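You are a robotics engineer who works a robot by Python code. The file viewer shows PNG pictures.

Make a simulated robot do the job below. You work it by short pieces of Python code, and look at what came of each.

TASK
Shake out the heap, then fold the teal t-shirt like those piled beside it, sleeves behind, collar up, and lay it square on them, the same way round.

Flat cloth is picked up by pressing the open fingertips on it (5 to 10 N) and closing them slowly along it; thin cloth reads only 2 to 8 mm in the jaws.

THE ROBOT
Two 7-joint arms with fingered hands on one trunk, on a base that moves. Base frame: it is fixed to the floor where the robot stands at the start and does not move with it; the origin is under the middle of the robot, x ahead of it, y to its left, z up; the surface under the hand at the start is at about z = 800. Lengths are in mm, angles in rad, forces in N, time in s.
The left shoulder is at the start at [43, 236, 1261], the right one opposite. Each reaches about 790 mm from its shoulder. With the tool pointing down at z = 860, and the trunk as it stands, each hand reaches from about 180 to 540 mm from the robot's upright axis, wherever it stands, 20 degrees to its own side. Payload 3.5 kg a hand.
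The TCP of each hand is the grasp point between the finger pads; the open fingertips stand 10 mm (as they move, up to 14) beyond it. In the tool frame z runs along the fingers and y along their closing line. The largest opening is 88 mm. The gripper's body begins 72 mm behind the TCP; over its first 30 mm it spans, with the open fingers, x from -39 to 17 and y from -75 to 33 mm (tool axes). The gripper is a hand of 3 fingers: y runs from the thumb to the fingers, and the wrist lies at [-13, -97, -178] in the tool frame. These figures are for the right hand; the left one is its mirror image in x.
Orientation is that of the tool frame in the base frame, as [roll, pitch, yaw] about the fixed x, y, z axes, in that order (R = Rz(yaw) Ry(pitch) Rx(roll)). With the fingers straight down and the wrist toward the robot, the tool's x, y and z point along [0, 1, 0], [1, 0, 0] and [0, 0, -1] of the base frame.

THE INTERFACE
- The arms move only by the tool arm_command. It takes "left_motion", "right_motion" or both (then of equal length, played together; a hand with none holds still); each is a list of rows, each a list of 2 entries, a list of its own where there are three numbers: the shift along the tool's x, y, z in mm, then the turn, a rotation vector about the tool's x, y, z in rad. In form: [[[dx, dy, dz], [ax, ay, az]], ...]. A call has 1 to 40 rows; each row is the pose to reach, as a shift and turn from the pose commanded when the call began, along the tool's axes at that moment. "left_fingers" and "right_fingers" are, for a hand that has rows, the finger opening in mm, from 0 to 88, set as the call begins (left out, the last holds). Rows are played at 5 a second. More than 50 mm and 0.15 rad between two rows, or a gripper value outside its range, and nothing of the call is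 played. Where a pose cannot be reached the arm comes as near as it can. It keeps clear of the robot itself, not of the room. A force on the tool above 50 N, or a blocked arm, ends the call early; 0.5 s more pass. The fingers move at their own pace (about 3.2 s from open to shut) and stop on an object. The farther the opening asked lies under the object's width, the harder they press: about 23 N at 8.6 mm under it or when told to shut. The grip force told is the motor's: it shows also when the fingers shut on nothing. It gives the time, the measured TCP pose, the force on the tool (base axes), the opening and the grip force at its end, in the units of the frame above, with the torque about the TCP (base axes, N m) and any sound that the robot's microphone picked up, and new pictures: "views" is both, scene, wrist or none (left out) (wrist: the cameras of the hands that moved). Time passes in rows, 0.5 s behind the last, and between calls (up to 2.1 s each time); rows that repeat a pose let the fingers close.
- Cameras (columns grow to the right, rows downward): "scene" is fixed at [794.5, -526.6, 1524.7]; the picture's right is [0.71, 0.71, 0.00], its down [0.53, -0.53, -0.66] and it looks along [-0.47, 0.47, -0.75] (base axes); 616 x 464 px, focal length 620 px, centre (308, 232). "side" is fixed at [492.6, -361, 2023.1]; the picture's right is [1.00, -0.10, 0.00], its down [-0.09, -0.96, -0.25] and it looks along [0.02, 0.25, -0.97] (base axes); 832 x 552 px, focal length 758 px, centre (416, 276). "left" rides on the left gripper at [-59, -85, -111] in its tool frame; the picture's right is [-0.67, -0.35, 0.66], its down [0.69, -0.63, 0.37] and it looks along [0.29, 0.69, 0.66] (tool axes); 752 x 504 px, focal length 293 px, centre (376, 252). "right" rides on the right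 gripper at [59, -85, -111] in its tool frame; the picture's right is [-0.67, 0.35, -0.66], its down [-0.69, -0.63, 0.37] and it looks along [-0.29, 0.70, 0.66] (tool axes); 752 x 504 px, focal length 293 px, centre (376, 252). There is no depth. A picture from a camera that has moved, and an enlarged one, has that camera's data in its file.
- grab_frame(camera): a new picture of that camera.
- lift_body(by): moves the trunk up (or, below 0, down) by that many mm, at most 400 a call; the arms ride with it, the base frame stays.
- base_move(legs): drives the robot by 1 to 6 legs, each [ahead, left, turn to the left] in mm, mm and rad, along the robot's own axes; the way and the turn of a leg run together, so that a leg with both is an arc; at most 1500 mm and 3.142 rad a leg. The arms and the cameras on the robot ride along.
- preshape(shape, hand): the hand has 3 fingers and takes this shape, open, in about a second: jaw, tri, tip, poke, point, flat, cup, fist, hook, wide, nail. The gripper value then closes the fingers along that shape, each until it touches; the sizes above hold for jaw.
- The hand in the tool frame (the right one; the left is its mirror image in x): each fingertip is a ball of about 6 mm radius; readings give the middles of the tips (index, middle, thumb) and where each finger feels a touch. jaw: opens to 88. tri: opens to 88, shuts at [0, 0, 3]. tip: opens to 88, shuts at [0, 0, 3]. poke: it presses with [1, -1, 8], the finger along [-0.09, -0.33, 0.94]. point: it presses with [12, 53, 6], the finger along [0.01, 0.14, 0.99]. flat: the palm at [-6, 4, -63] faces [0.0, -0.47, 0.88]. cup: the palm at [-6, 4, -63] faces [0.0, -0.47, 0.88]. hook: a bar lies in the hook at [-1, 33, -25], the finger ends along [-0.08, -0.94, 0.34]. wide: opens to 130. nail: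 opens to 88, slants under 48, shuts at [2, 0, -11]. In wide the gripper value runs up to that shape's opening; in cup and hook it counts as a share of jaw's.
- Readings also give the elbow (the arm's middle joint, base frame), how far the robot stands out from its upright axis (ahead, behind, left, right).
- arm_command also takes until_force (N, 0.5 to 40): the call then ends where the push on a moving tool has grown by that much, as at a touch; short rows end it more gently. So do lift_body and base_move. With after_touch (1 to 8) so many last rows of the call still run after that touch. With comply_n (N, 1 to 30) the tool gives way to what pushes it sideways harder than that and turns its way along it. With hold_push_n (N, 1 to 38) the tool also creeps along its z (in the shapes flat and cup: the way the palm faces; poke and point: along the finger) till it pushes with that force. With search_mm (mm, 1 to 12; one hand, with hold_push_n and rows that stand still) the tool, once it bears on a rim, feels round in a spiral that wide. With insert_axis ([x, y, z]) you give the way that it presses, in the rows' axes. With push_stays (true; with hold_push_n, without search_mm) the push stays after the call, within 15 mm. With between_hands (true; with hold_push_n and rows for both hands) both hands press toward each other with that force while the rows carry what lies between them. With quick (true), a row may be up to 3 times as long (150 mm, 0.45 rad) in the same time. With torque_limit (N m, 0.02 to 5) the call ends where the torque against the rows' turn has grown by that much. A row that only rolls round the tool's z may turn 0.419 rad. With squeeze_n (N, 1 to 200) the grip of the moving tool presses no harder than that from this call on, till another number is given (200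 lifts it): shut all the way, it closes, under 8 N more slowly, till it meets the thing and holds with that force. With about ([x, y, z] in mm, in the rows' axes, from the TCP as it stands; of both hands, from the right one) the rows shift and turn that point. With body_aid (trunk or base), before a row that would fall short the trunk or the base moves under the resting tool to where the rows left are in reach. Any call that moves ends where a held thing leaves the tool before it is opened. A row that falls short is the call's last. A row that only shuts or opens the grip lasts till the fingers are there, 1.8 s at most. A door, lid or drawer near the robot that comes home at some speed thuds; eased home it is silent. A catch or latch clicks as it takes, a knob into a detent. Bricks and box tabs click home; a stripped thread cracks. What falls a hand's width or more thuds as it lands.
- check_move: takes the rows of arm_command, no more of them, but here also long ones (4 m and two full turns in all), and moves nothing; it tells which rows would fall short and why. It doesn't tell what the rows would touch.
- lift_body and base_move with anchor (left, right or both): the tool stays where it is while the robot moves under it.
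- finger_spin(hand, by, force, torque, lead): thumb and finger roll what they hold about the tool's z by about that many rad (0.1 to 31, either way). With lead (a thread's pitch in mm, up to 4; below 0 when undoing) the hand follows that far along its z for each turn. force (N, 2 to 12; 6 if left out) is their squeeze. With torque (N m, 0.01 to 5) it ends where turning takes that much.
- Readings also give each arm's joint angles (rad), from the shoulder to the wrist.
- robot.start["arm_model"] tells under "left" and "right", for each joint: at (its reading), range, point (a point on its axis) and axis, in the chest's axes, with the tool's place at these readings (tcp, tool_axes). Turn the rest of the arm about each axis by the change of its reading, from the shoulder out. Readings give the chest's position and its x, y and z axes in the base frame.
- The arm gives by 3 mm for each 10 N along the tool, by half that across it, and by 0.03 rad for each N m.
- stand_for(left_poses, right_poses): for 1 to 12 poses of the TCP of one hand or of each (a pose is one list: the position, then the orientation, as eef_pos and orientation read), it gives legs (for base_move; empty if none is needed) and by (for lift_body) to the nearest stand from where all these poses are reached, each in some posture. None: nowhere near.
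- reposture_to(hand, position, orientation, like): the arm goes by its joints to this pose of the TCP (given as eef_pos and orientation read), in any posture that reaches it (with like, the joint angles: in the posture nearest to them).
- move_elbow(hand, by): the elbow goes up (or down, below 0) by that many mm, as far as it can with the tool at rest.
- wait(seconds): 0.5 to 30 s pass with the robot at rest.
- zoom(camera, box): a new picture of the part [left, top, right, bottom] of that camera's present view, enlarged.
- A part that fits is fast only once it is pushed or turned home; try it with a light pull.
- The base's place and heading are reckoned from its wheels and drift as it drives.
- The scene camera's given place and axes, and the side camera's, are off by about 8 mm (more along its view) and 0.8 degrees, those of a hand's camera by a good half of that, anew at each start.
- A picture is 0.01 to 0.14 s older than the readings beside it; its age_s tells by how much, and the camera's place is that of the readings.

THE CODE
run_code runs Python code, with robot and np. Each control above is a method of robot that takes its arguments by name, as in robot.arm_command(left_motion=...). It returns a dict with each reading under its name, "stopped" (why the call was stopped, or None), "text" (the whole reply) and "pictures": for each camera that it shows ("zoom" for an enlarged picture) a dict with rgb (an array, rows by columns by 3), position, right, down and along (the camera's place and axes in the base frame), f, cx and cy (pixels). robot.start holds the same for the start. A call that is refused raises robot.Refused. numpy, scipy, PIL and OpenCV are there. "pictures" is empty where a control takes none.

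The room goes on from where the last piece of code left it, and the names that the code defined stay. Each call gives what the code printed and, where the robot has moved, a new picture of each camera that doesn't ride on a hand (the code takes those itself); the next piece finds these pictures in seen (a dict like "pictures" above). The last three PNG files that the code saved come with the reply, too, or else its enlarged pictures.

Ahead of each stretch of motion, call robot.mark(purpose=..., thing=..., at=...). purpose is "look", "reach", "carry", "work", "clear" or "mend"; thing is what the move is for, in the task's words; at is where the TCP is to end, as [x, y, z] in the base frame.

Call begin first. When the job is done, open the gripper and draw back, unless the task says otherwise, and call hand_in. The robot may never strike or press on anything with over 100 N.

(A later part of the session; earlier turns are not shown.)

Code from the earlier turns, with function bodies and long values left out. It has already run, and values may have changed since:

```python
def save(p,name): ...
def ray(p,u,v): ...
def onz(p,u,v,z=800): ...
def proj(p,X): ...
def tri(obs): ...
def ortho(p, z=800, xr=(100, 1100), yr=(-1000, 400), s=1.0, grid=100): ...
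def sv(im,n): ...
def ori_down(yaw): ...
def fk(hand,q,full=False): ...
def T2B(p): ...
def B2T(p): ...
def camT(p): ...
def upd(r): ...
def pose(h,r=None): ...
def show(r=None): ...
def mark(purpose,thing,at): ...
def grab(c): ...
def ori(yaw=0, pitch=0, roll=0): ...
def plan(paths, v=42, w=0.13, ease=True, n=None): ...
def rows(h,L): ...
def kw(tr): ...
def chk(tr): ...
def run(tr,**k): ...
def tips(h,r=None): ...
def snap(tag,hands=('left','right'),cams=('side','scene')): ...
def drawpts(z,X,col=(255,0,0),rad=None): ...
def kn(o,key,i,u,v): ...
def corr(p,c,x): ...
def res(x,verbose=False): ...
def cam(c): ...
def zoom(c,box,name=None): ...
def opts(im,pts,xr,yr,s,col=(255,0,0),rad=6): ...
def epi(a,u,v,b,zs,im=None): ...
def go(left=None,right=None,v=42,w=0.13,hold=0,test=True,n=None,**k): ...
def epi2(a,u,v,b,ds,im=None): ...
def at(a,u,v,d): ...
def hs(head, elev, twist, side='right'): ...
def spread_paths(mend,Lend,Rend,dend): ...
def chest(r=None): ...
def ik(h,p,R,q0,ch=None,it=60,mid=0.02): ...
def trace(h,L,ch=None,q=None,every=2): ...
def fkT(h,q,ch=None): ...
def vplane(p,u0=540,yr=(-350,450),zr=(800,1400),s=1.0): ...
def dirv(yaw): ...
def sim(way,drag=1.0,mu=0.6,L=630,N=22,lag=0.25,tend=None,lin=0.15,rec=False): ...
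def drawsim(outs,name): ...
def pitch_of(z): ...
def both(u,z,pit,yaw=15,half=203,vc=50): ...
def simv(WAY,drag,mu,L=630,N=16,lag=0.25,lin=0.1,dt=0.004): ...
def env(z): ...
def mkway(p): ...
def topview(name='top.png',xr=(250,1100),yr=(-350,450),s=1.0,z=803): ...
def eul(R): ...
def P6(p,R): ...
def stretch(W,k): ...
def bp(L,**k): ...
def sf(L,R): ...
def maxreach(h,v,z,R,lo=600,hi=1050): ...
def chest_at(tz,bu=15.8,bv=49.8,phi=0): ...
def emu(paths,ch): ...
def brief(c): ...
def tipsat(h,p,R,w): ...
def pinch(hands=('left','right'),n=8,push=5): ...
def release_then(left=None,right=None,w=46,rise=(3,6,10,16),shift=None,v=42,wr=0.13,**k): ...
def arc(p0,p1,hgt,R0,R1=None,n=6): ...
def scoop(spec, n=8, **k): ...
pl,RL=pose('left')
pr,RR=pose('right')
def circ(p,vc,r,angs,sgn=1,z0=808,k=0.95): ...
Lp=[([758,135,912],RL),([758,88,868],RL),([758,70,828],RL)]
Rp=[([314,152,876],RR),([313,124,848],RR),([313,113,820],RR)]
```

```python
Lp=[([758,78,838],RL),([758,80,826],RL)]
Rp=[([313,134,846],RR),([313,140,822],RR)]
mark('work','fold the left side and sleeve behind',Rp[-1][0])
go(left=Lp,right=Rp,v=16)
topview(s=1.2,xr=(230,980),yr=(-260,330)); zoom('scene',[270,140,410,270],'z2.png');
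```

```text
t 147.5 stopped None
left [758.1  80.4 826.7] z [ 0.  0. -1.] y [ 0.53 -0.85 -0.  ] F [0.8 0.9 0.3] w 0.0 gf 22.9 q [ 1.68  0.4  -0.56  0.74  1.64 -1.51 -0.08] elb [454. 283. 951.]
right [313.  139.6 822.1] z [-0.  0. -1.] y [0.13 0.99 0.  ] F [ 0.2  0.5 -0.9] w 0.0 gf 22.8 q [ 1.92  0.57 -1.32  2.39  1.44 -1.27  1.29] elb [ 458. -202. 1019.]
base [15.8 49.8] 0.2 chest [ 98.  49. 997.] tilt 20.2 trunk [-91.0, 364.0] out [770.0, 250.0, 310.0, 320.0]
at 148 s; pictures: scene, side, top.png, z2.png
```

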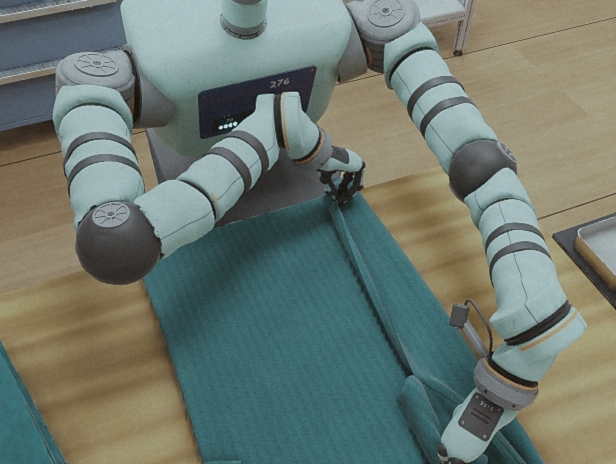

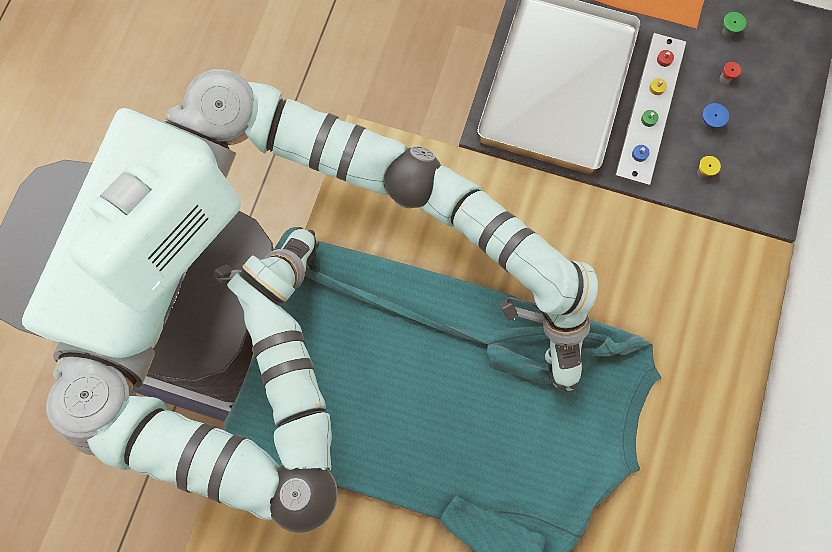

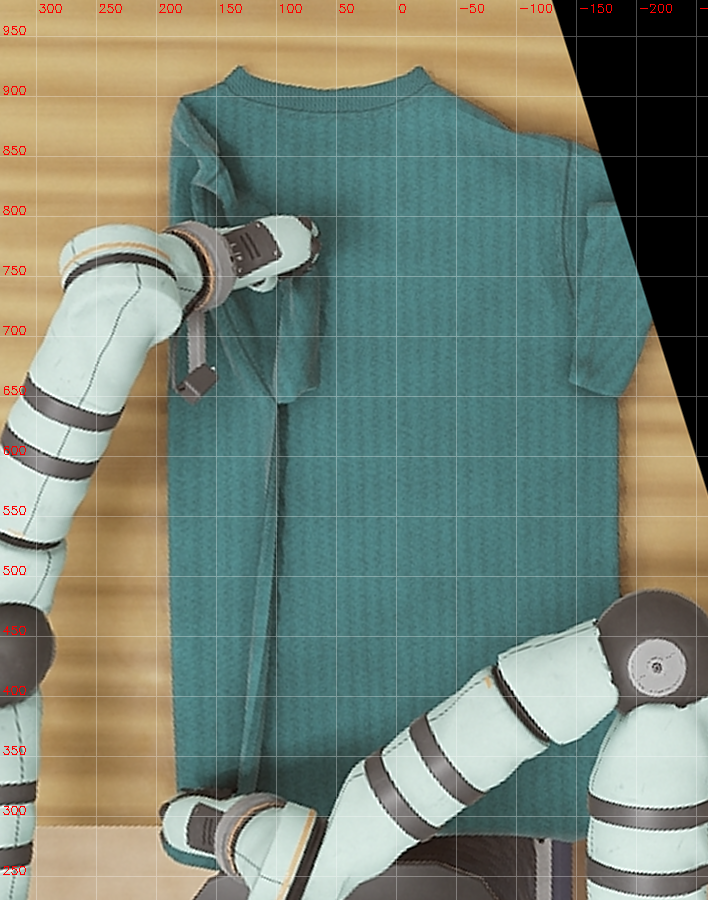

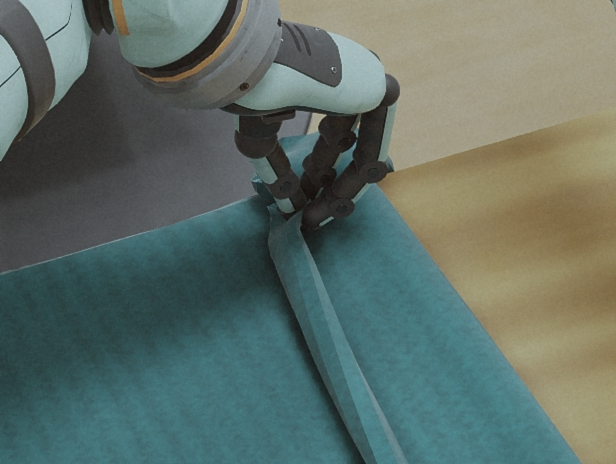

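```python
mark('clear','left side of the teal t-shirt',[745,-240,870])
release_then(left=[([758,50,870],ori(-56)),([650,40,915],ori(-62)),([520,10,905],ori(-70)),([410,-80,865],ori(-76))],
             right=[([335,90,865],ori(80)),([450,-70,900],ori(68)),([620,-200,895],ori(56)),([742,-243,870],ori(50))],w=40,rise=(1,3,6,12),shift={'left':[0,-18,0],'right':[0,-18,0]})
topview(s=1.2,xr=(230,980),yr=(-260,330)); PRa=cam('right'); save(PRa,'right.png'); PLa=cam('left'); save(PLa,'left.png')
```

```text
t 153.0 stopped None
left [410.2 -81.7 862.8] z [ 0. -0. -1.] y [ 0.25 -0.97  0.  ] F [ 1.2  2.3 -1.2] w 39.7 gf 0.1 q [ 1.64  0.39 -0.92  2.02  1.66 -1.71  1.05] elb [451. 275. 933.]
right [ 740.7 -245.5  870.5] z [ 0. -0. -1.] y [ 0.65  0.76 -0.  ] F [-0.4  0.7 -1.7] w 39.4 gf 0.0 q [ 1.68  1.1  -1.05  0.96  2.31 -1.41 -0.29] elb [ 400. -362. 1014.]
base [15.8 49.8] 0.2 chest [ 98.  48. 998.] tilt 20.2 trunk [-91.0, 364.0] out [770.0, 250.0, 310.0, 480.0]
at 153 s; pictures: scene, side, top.png, right.png, left.png
```

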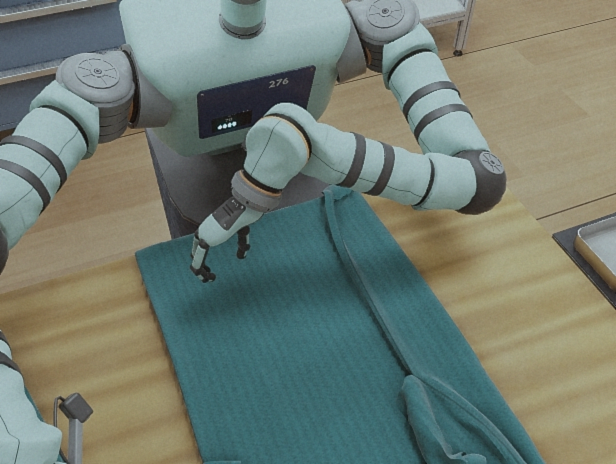

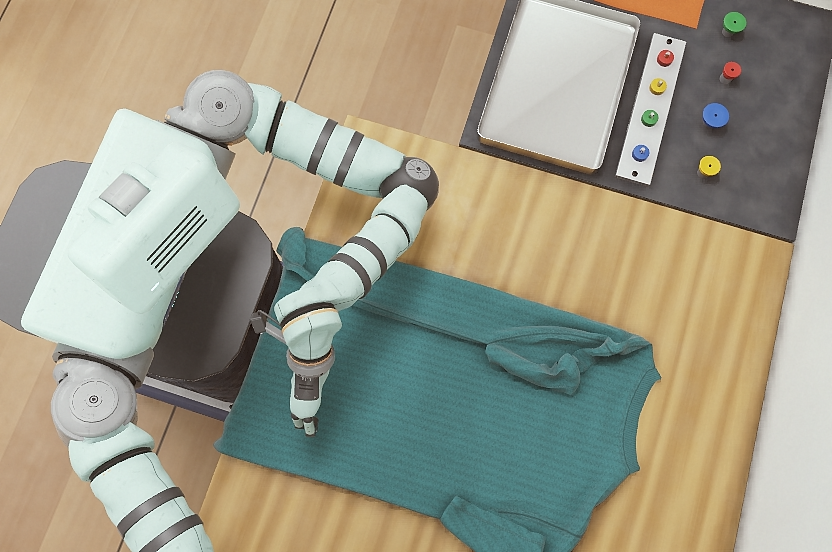

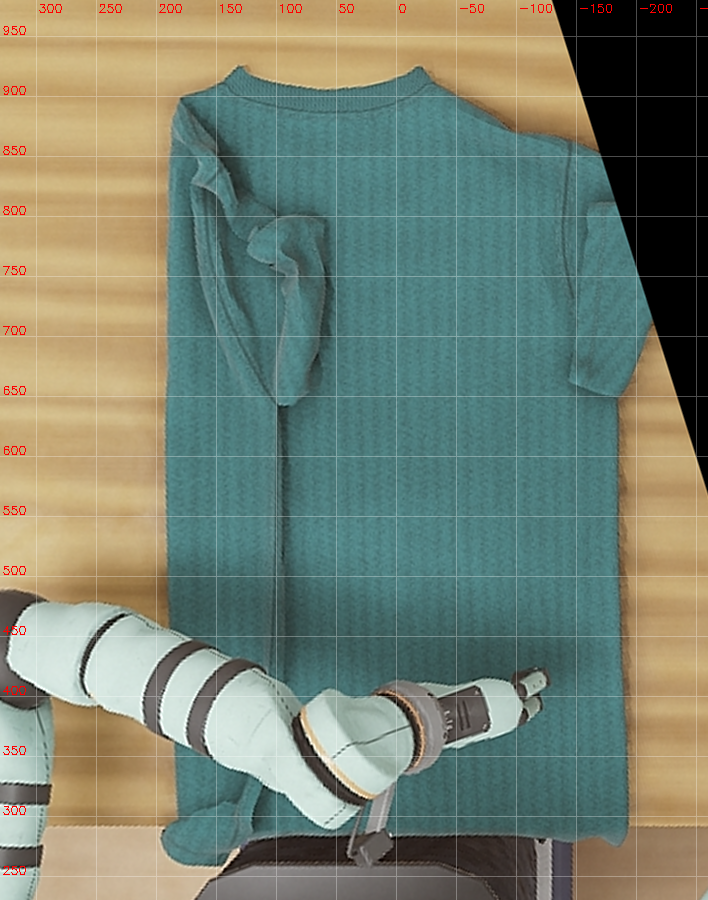

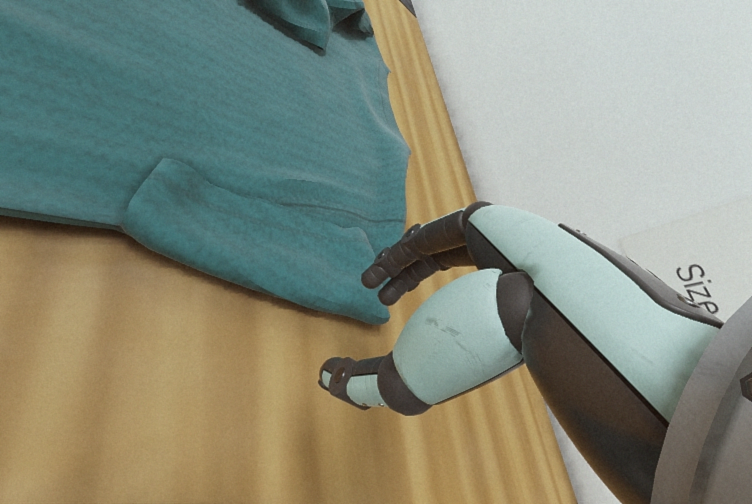

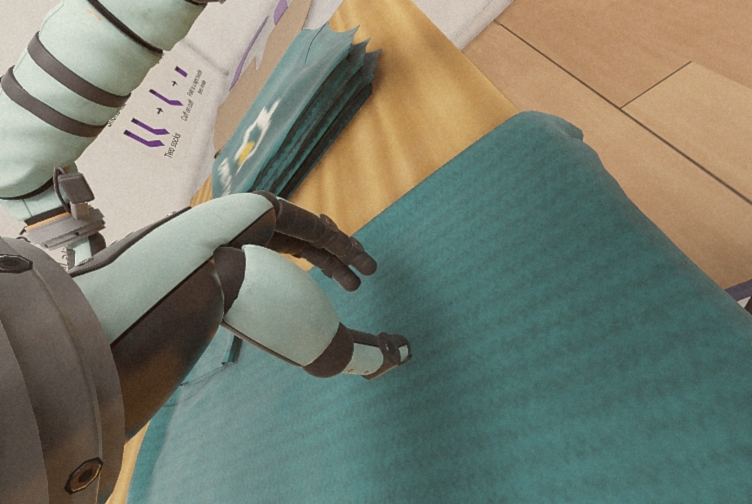

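```python
ZPL=zoom('left',[200,0,410,210],'z2.png')
Zs_=zoom('right',[100,130,430,350])
xr,yr=(620,900),(-290,-80)
im=ortho(Zs_,z=807,xr=xr,yr=yr,s=2.5,grid=20); GR=np.array([782,-232,811.]); RR=ori(62)
opts(im,tipsat('right',GR,RR,42),xr,yr,2.5); sv(im,'z1.png')
for uf in [770,790]:
  for yw in [50,60]:
    GR=np.array([uf,-232,811.]); GL=np.array([320,-186,810.]); RR=ori(yw); RL=ori(-82)
    print(uf,yw,brief(chk({'left':[(GL+[12,12,42],RL),(GL,RL),([317,-80,885],RL),([315,-20,820],RL)],'right':[(GR+[0,0,40],RR),(GR,RR),([uf+5,-85,935],RR),([uf+5,40,830],RR)]})))
```

```text
770 50 ok
770 60 right hand would fall short: row 4 (row 4: the arm is stretched; short by 21.0 mm and 0.0 rad
790 50 right hand would fall short: row 1, 2, 3, 4 (row 1: the arm is stretched; short by 5.0 mm and 0.0 rad
790 60 right hand would fall short: row 1, 2, 3, 4 (row 1: the arm is stretched; short by 19.0 mm and 0.052 rad
at 153 s; pictures: scene, side, z2.png, z1.png
```

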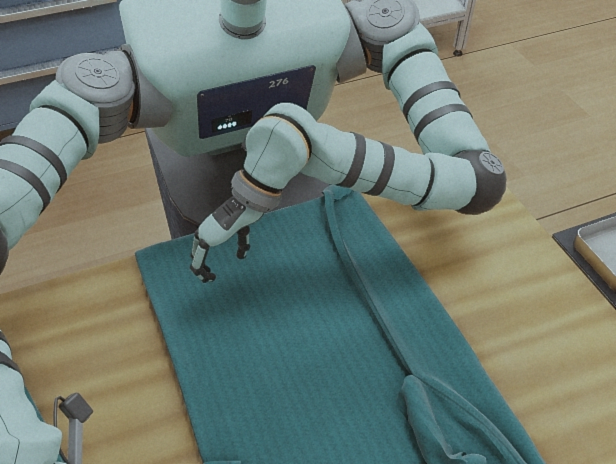

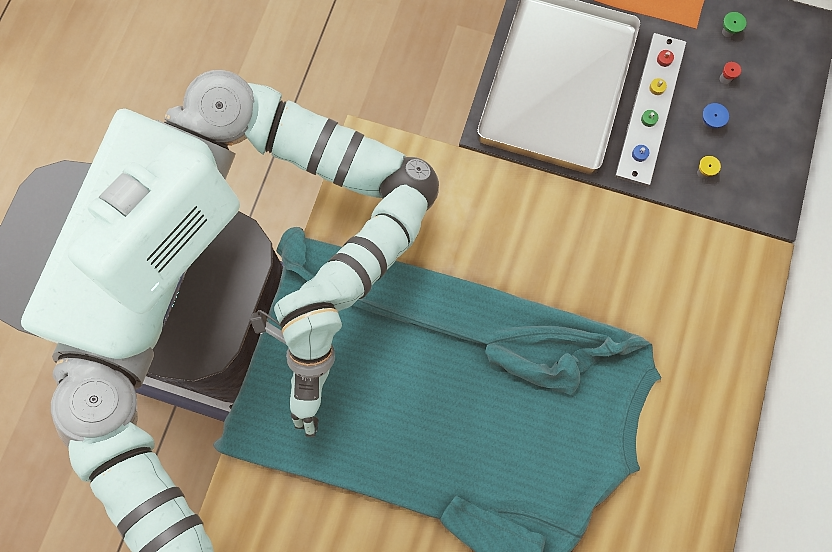

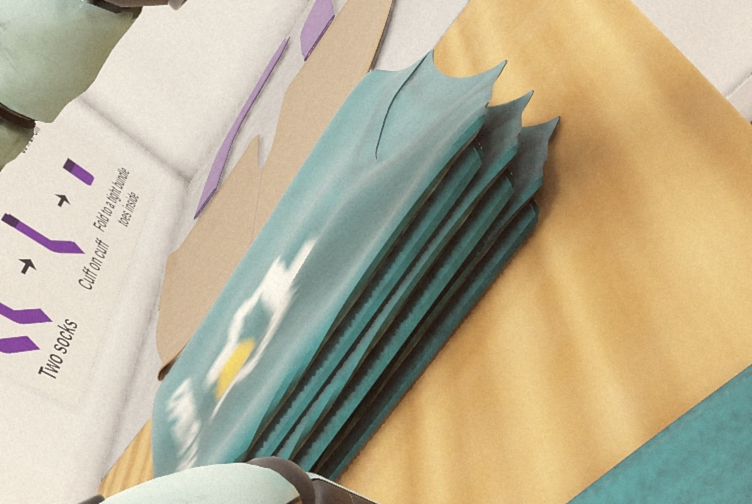

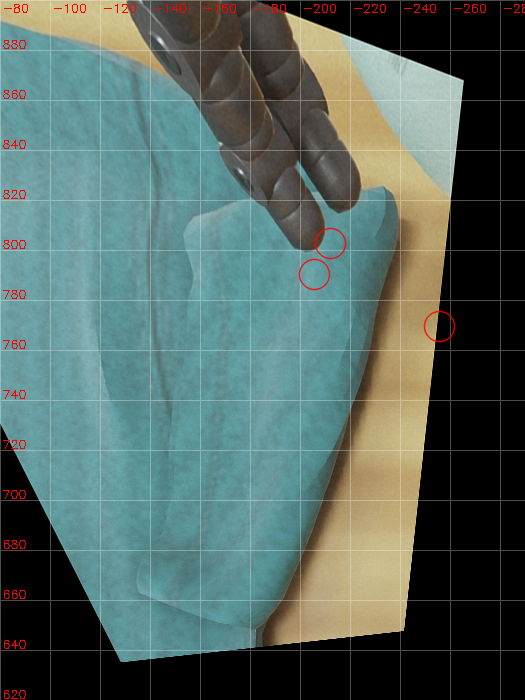

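```python
GR=np.array([773,-229,811.]); RR=ori(48); GL=np.array([318,-186,810.]); RL=ori(-82)
print(brief(chk({'left':[(GL+[12,12,42],RL),(GL,RL),([315,-100,880],RL),([313,-41,820],RL)],'right':[(GR+[0,0,40],RR),(GR,RR),(GR+[10,11,0],RR),([784,-90,935],ori(48,10)),([784,38,830],ori(48,10))]})))
mark('reach','right side and sleeve of the teal t-shirt',GR)
go(left=[(GL+[14,14,40],RL),(GL+[0,0,8],RL),(GL,RL)],right=[(GR+[-4,-3,40],RR),(GR+[0,0,8],RR),(GR,RR)],v=30,right_fingers=44)
B3=zoom('right',[180,180,490,440],'z2.png')
B4=zoom('left',[270,180,580,440],'z3.png')
```

```text
Traceback (most recent call last):
  File "code91", line 3, in <module>
    print(brief(chk({'left':[(GL+[12,12,42],RL),(GL,RL),([315,-100,880],RL),([313,-41,820],RL)],'right':[(GR+[0,0,40],RR),(GR,RR),(GR+[10,11,0],RR),([784,-90,935],ori(48,10)),([784,38,830],ori(48,10))]})))
                ~~~^^^^^^^^^^^^^^^^^^^^^^^^^^^^^^^^^^^^^^^^^^^^^^^^^^^^^^^^^^^^^^^^^^^^^^^^^^^^^^^^^^^^^^^^^^^^^^^^^^^^^^^^^^^^^^^^^^^^^^^^^^^^^^^^^^^^^^^^^^^^^^^^^^^^^^^^^^^^^^^^^^^^^^^^^^^^^^^^^^^^^^^^
  File "code12", line 37, in chk
    t=robot.check_move(**kw(tr))['text'];
      ~~~~~~~~~~~~~~~~^^^^^^^^^^
Refused: give rows for one hand, or as many for the one as for the other
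at 153 s; pictures: none, as the robot has not moved
```

```python
c=brief(chk({'left':[(GL+[12,12,42],RL),(GL,RL),(GL,RL),([315,-100,880],RL),([313,-41,820],RL)],'right':[(GR+[0,0,40],RR),(GR,RR),(GR+[10,11,0],RR),([784,-90,935],ori(48,10)),([784,38,830],ori(48,10))]})); print(c); assert c=='ok'
mark('reach','right side and sleeve of the teal t-shirt',GR)
go(left=[(GL+[14,14,40],RL),(GL+[0,0,8],RL),(GL,RL)],right=[(GR+[-4,-3,40],RR),(GR+[0,0,8],RR),(GR,RR)],v=30,right_fingers=44)
B3=zoom('right',[180,180,490,440],'z2.png')
B4=zoom('left',[270,180,580,440],'z3.png')
```

```text
ok
t 154.9 stopped None
left [ 317.6 -185.2  810.6] z [-0.  0. -1.] y [ 0.14 -0.99 -0.  ] F [1.6 3.1 2.5] w 39.7 gf 0.0 q [ 1.66  0.01 -1.1   1.84  1.42 -1.64  1.1 ] elb [418. 166. 906.]
right [ 773.5 -228.3  813.2] z [ 0.  0. -1.] y [0.67 0.74 0.01] F [ 0.8 -0.3  4.5] w 43.4 gf 0.1 q [ 1.65  0.92 -1.04  0.71  2.24 -1.33 -0.41] elb [ 427. -321.  985.]
base [15.8 49.8] 0.2 chest [ 97.  48. 997.] tilt 20.2 trunk [-91.0, 364.0] out [800.0, 250.0, 310.0, 440.0]
at 155 s; pictures: scene, side, z2.png, z3.png
```

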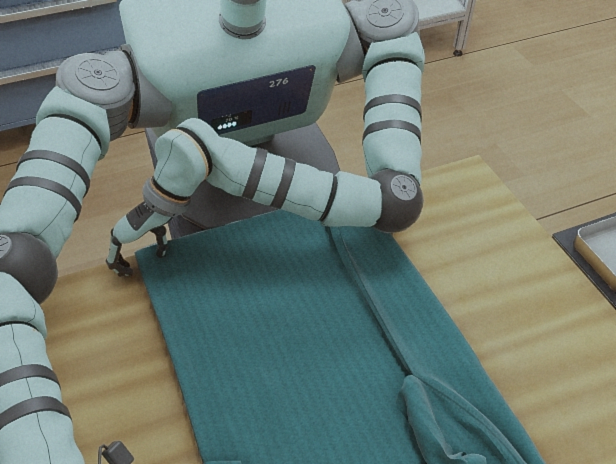

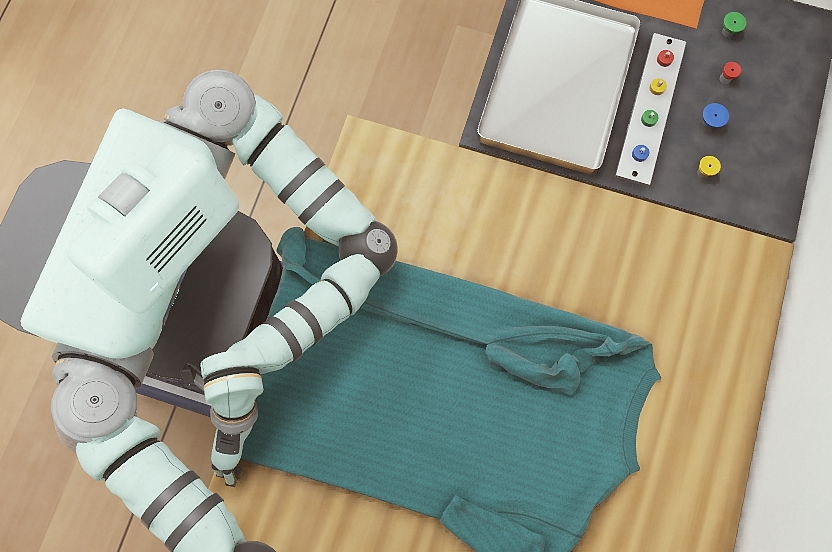

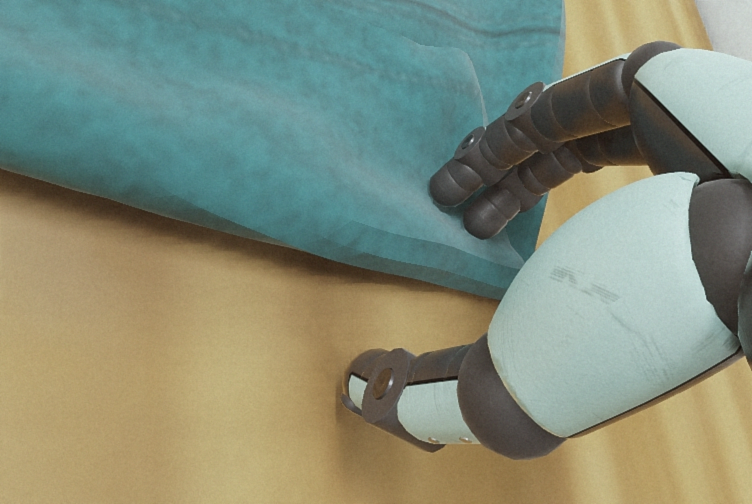

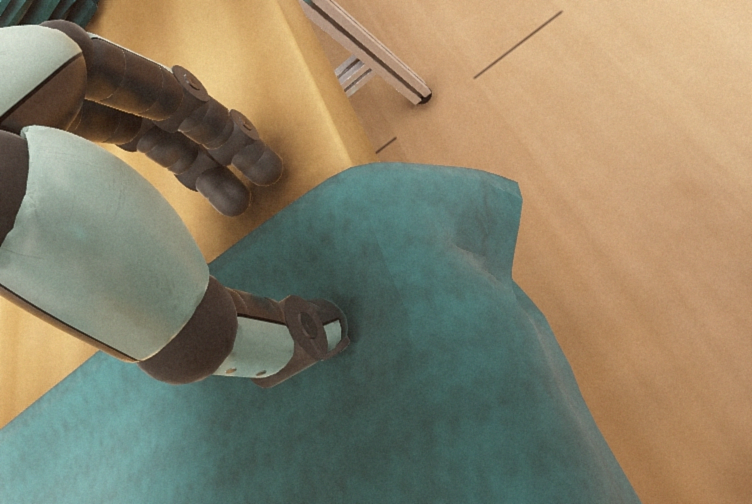

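```python
mark('work','fold the right side and sleeve behind',[784,35,828])
scoop({'left':(0.8,-13),'right':(0.6,14)})
pl,RL=pose('left'); pr,RR=pose('right')
Lp=[(q,RL) for q in circ(pl,-88,84,[25,55,85],sgn=-1)]
Rp=[(q,ori(48,p)) for q,p in zip(circ(pr,-85,132,[25,55,85],sgn=-1),[2,5,8])]
go(left=Lp,right=Rp,v=28)
save(cam('left'),'left.png'); save(cam('right'),'right.png')
```

```text
t 159.2 stopped None
left [ 315.5 -172.7  810.7] z [ 0. -0. -1.] y [ 0.14 -0.99  0.  ] F [2.4 1.9 3. ] w 0.0 gf 22.5 q [ 1.65  0.04 -1.11  1.89  1.42 -1.65  1.12] elb [423. 177. 904.]
right [ 782.7 -219.2  813.6] z [ 0.  0. -1.] y [0.67 0.74 0.  ] F [-2.3 -1.2  7.3] w 0.0 gf 22.7 q [ 1.69  0.85 -1.04  0.6   2.24 -1.35 -0.44] elb [ 436. -299.  986.]
base [15.8 49.8] 0.2 chest [ 96.  48. 997.] tilt 20.1 trunk [-91.0, 364.0] out [800.0, 250.0, 310.0, 420.0]
t 162.0 stopped None
left [316.1 -95.4 885.8] z [-0. -0. -1.] y [ 0.14 -0.99  0.  ] F [-1.6  2.2 -2.3] w 0.0 gf 23.0 q [ 1.82  0.3  -0.98  2.17  1.72 -1.7   1.28] elb [454. 235. 977.]
right [782.1 -94.9 930.8] z [ 0.09  0.1  -0.99] y [0.66 0.74 0.14] F [-1.2 -0.4 -1.6] w 0.0 gf 23.0 q [ 1.88  0.85 -1.1   0.87  2.19 -1.25 -0.11] elb [ 440. -285. 1038.]
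base [15.8 49.8] 0.2 chest [ 98.  48. 997.] tilt 20.3 trunk [-91.0, 364.0] out [800.0, 250.0, 300.0, 400.0]
at 162 s; pictures: scene, side, left.png, right.png
```

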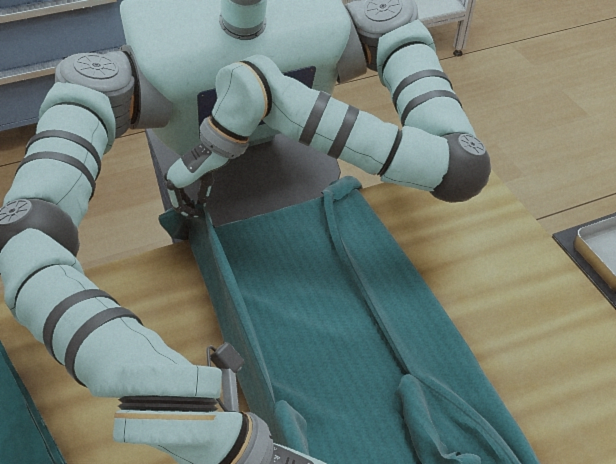

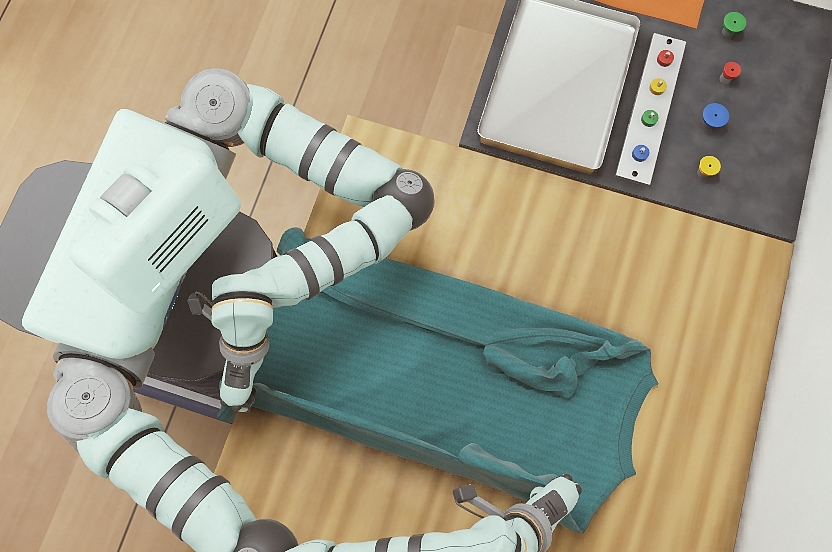

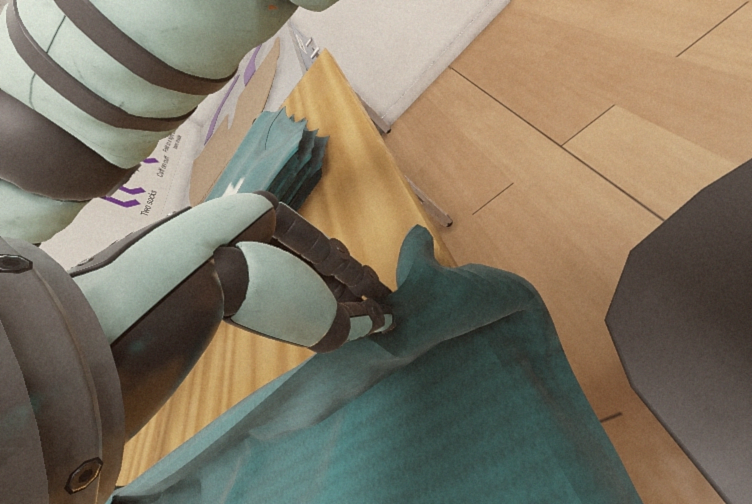

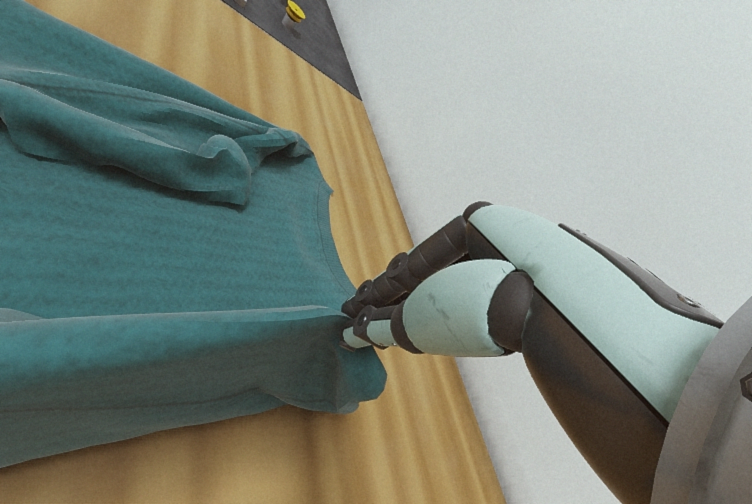

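```python
Lp=[([314,-62,880],ori(-95)),([313,-42,855],ori(-106)),([313,-40,822],ori(-110))]
Rp=[([783,-35,918],ori(52,12)),([783,14,874],ori(56,14)),([783,30,830],ori(58,14))]
go(left=Lp,right=Rp,v=26,w=0.11)
topview(s=1.2,xr=(230,980),yr=(-260,330)); save(cam('left'),'left.png'); save(cam('right'),'right.png')
```

```text
t 165.2 stopped None
left [313.3 -39.5 822.1] z [ 0.  0. -1.] y [-0.34 -0.94 -0.  ] F [-0.5  0.1 -1.3] w 0.0 gf 23.0 q [ 1.48  0.4  -0.95  2.23  1.84 -1.65  0.56] elb [435. 296. 884.]
right [783.5  29.9 829.9] z [ 0.13  0.2  -0.97] y [0.51 0.82 0.24] F [-1.5 -0.4 -0.1] w 0.0 gf 22.3 q [ 1.74  0.55 -1.02  0.74  2.08 -1.02 -0.38] elb [ 456. -213.  972.]
base [15.8 49.8] 0.2 chest [ 98.  49. 998.] tilt 20.2 trunk [-91.0, 364.0] out [800.0, 250.0, 320.0, 340.0]
at 165 s; pictures: scene, side, top.png, left.png, right.png
```

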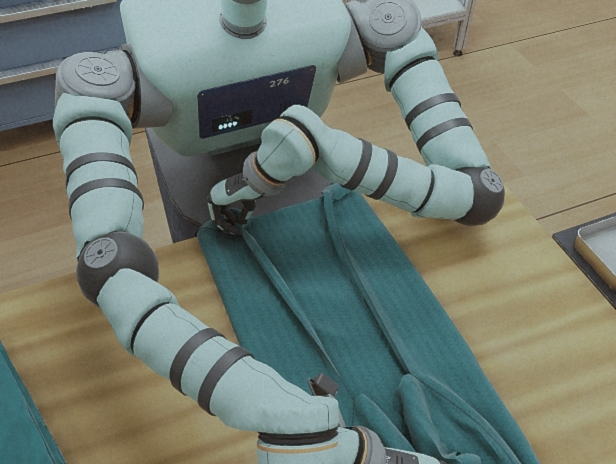

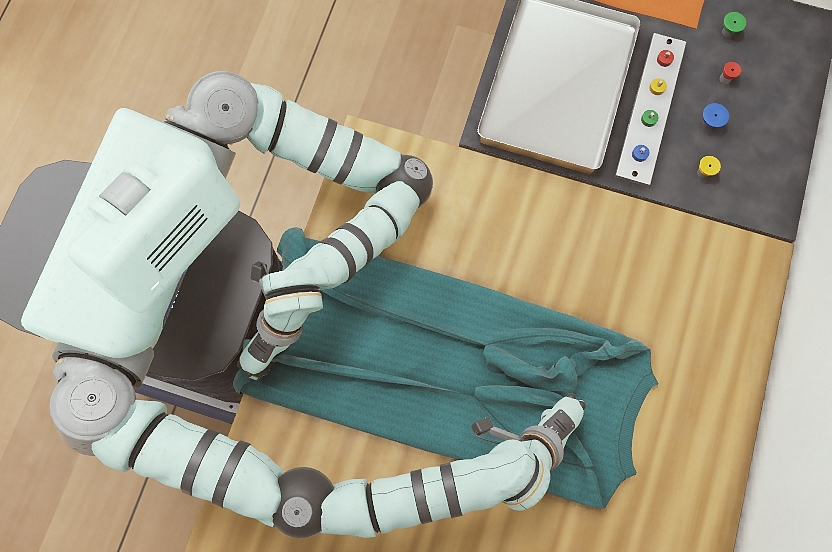

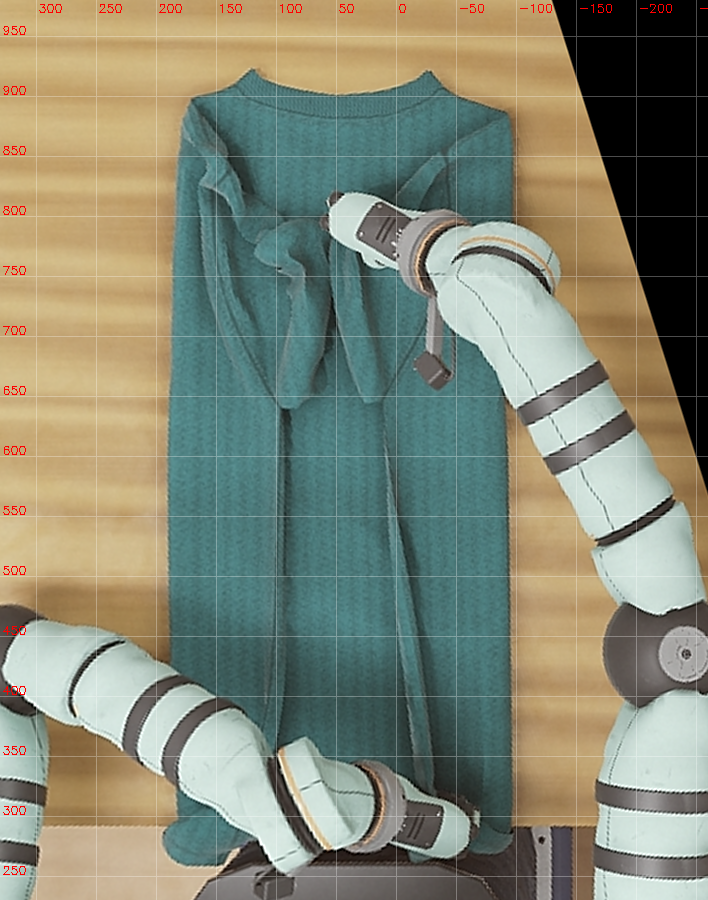

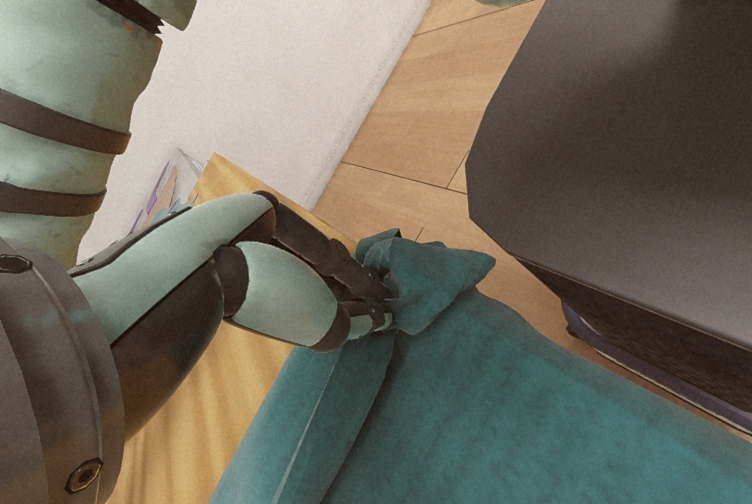

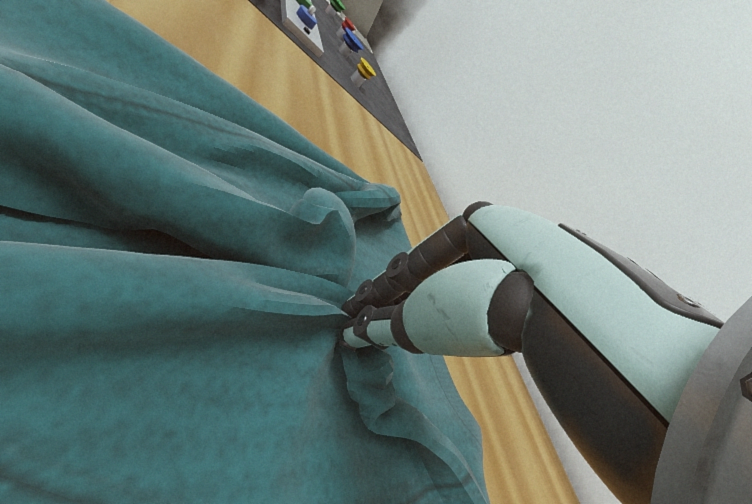

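```python
mark('clear','right side of the teal t-shirt',[740,-150,915])
release_then(left=[([330,5,870],ori(-100)),([480,130,910],ori(-55)),([730,250,915],ori(-12))],
             right=[([783,45,870],ori(52,12)),([770,-50,905],ori(32,6)),([730,-160,915],ori(12,0))],w=40,rise=(1,3,6,12),shift={'left':[0,22,0],'right':[2,14,0]})
topview(s=1.2,xr=(230,980),yr=(-260,330)); PRa=cam('right'); save(PRa,'right.png'); PLa=cam('left'); save(PLa,'left.png')
```

```text
t 170.4 stopped None
left [728.8 250.9 915.5] z [ 0.  0. -1.] y [ 0.98 -0.21  0.  ] F [-1.1 -0.4 -1.1] w 40.3 gf 0.1 q [ 1.6   0.96 -0.71  1.4   1.61 -1.69  0.99] elb [415. 438. 986.]
right [ 730.1 -160.5  914. ] z [ 0. -0. -1.] y [0.98 0.21 0.  ] F [-0.5  1.5 -0.9] w 40.0 gf 0.0 q [ 2.02  1.16 -1.47  1.41  1.83 -1.2   0.9 ] elb [ 394. -353. 1084.]
base [15.8 49.8] 0.2 chest [ 98.  49. 997.] tilt 20.2 trunk [-91.0, 364.0] out [770.0, 250.0, 460.0, 480.0]
at 170 s; pictures: scene, side, top.png, right.png, left.png
```

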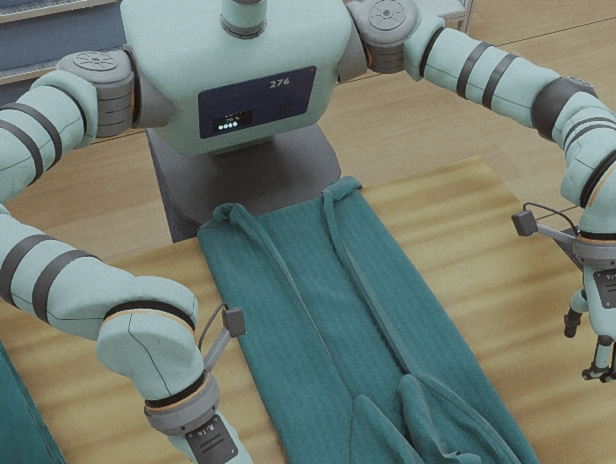

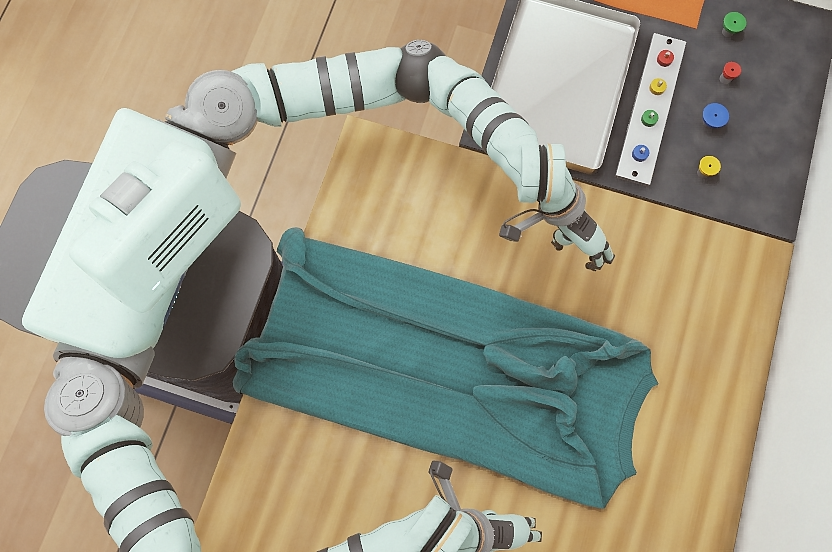

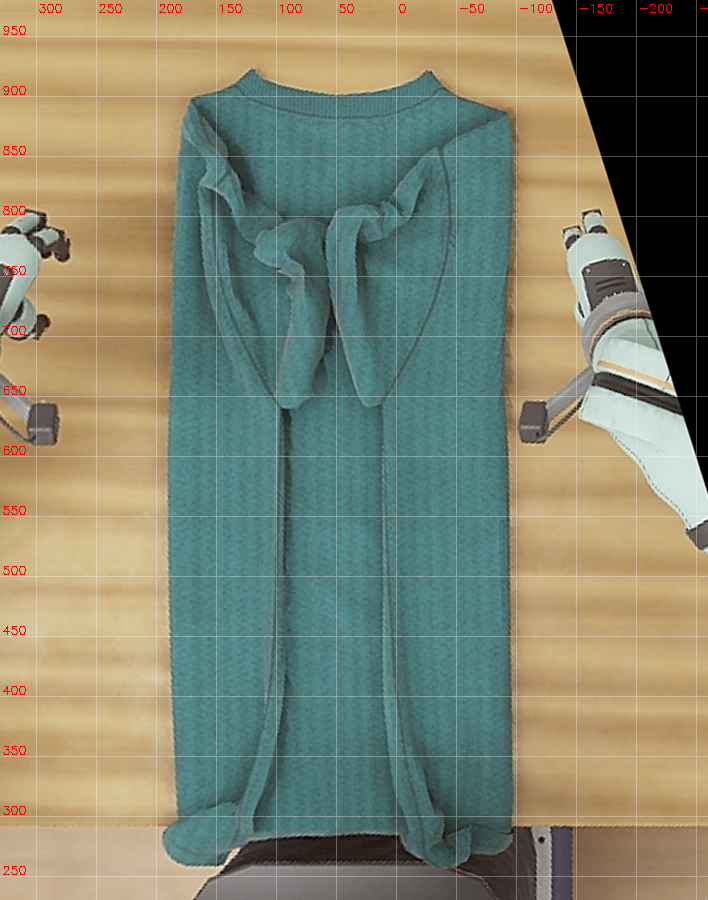

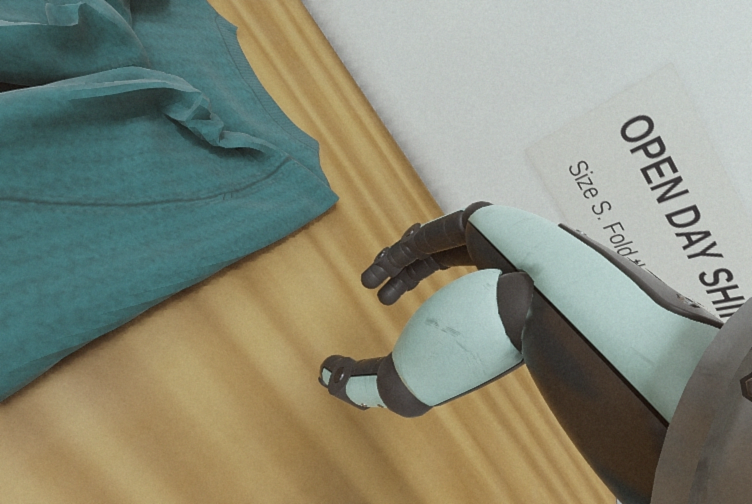

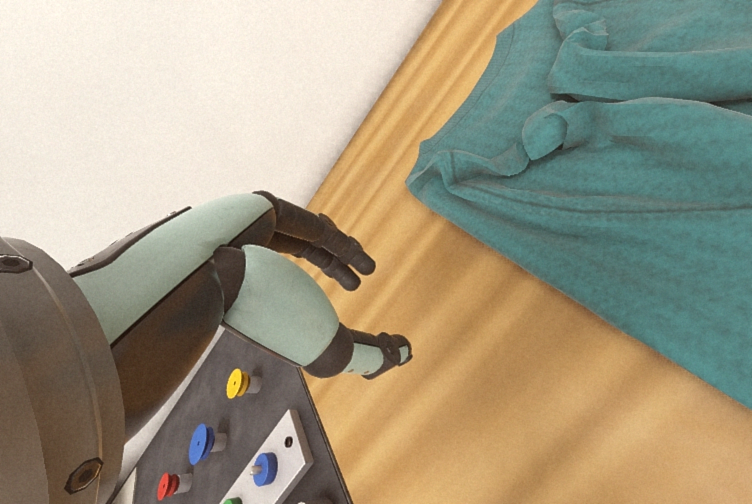

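```python
A=zoom('left',[395,0,700,260],'z1.png'); B=zoom('right',[0,0,350,230],'z2.png'); C=zoom('side',[460,310,670,520],'z3.png'); D=zoom('scene',[330,350,520,464])
```

```text
at 170 s; pictures: z1.png, z2.png, z3.png
```

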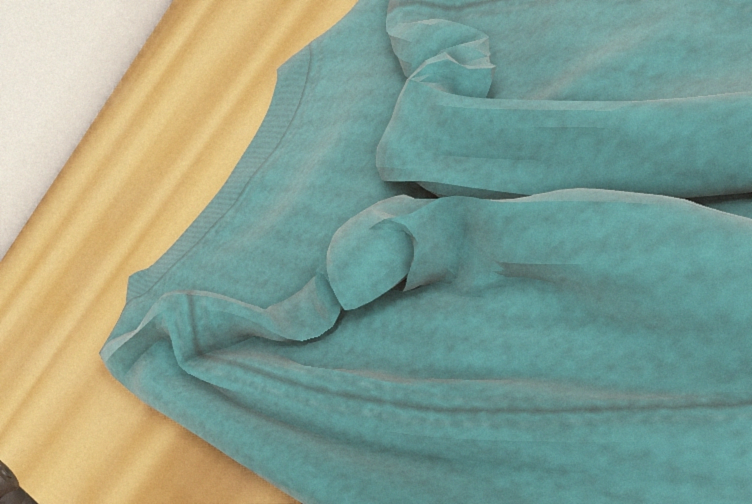

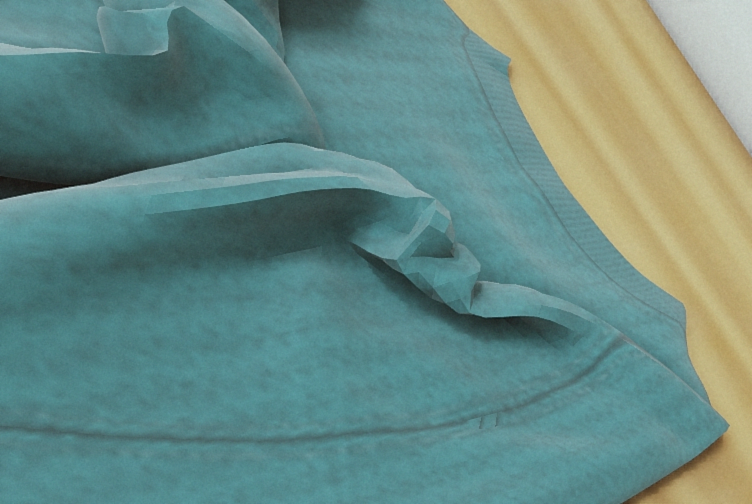

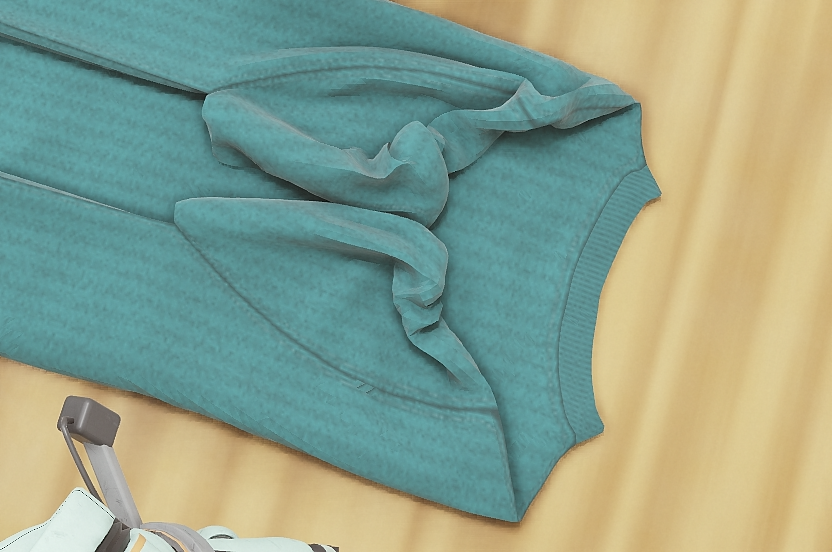

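```python
print('L curl tip',tri([(A,345,310),(C,417,121)]))
print('L notch',tri([(A,413,240),(C,388,146),(B,170,15)]))
print('L shoulder ridge',tri([(A,180,372),(C,526,79)]),tri([(A,160,297),(C,530,128)]))
print('R curl',tri([(B,433,199),(C,412,300),(A,447,55)]))
print('R curl2',tri([(B,352,242),(C,393,258)]),tri([(A,494,66),(B,352,242)]))
print('L corner',tri([(A,100,356),(C,638,103)]),'R corner',tri([(B,729,427),(C,519,521)]))
print('necks',tri([(A,130,274),(C,661,194),(B,510,62)]),tri([(B,685,306),(C,603,430),(A,277,69)]))
zoom('scene',[170,150,390,290],'z1.png'); zoom('side',[210,210,350,410],'z2.png');
```

```text
L curl tip (array([766.86689091, 113.26542616, 827.8461598 ]), [np.float64(0.40008930271527865), np.float64(0.4000893027155661)])
L notch (array([756.74218681,  87.7158985 , 838.47900453]), [np.float64(1.4915421073562187), np.float64(5.474988806892932), np.float64(6.419110032393256)])
L shoulder ridge (array([825.04721599, 160.31604496, 821.08007615]), [np.float64(0.8112259096555232), np.float64(0.8112259096553879)]) (array([834.17214705, 133.09826696, 845.77684939]), [np.float64(8.72015644876818), np.float64(8.720156448768206)])
R curl (array([790.22702469,  12.23175672, 844.5157406 ]), [np.float64(4.3788956751473975), np.float64(5.868148910855228), np.float64(3.5210327953171934)])
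R curl2 (array([777.93784824,  29.35785867, 812.87558418]), [np.float64(2.8365877451391452), np.float64(2.8365877451388966)]) (array([771.35335448,  14.94989734, 833.87364374]), [np.float64(4.179736401608698), np.float64(4.179736401608716)])
L corner (array([896.45284089, 169.42971259, 809.94478871]), [np.float64(0.9324110993947389), np.float64(0.9324110993947243)]) R corner (array([884.8339069 , -93.52138999, 811.82617214]), [np.float64(0.21352559299840868), np.float64(0.21352559299843957)])
necks (array([922.62461423, 117.84300108, 806.24590109]), [np.float64(1.4114168548779393), np.float64(1.0466796824214841), np.float64(1.6088276174830238)]) (array([922.66681202, -26.50284681, 804.65318315]), [np.float64(0.42514575658934567), np.float64(1.604627054913748), np.float64(1.6599092396586348)])
at 170 s; pictures: z1.png, z2.png
```

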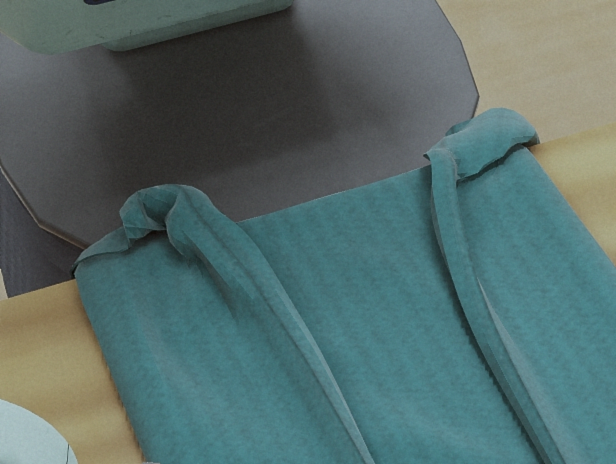

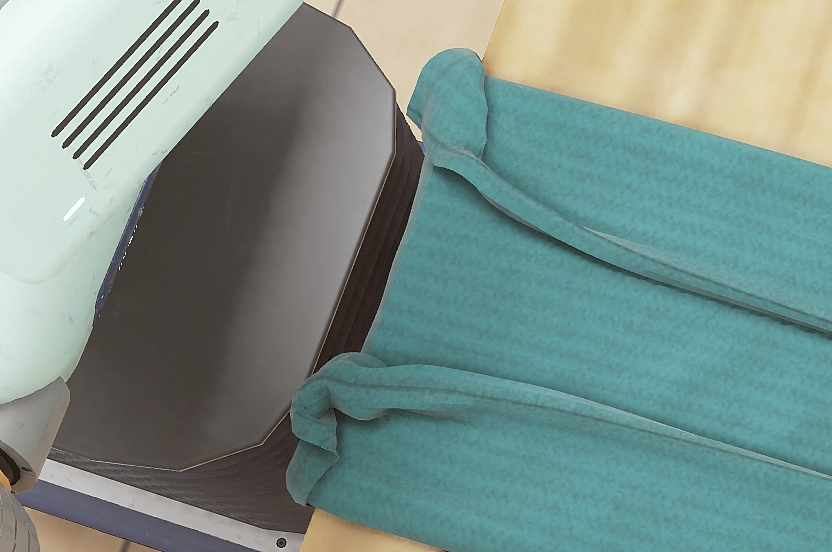

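```python
GR=np.array([789,16,826.]); RR=ori(10)
mark('reach','right sleeve of the teal t-shirt',GR)
go(right=[([778,-25,890],ori(10)),(GR+[0,0,30],RR),(GR,RR)],v=34,right_fingers=46)
B3=zoom('right',[150,150,490,440],'z2.png'); zoom('left',[450,0,700,220],'z3.png');
```

```text
t 173.3 stopped None
left [729.  251.1 915.6] z [ 0.  0. -1.] y [ 0.98 -0.21  0.  ] F [-1.3 -1.2 -1.1] w 40.3 gf 0.0 q [ 1.6   0.96 -0.71  1.4   1.61 -1.69  0.99] elb [415. 438. 987.]
right [788.9  17.1 827.1] z [-0. -0. -1.] y [ 0.99  0.17 -0.  ] F [-1.3  1.2 -1.3] w 45.1 gf 0.0 q [ 1.99  0.52 -1.56  0.84  1.71 -1.09  1.01] elb [ 458. -181. 1033.]
base [15.8 49.8] 0.2 chest [ 98.  50. 998.] tilt 20.2 trunk [-91.0, 364.0] out [830.0, 250.0, 460.0, 310.0]
at 173 s; pictures: scene, side, z2.png, z3.png
```

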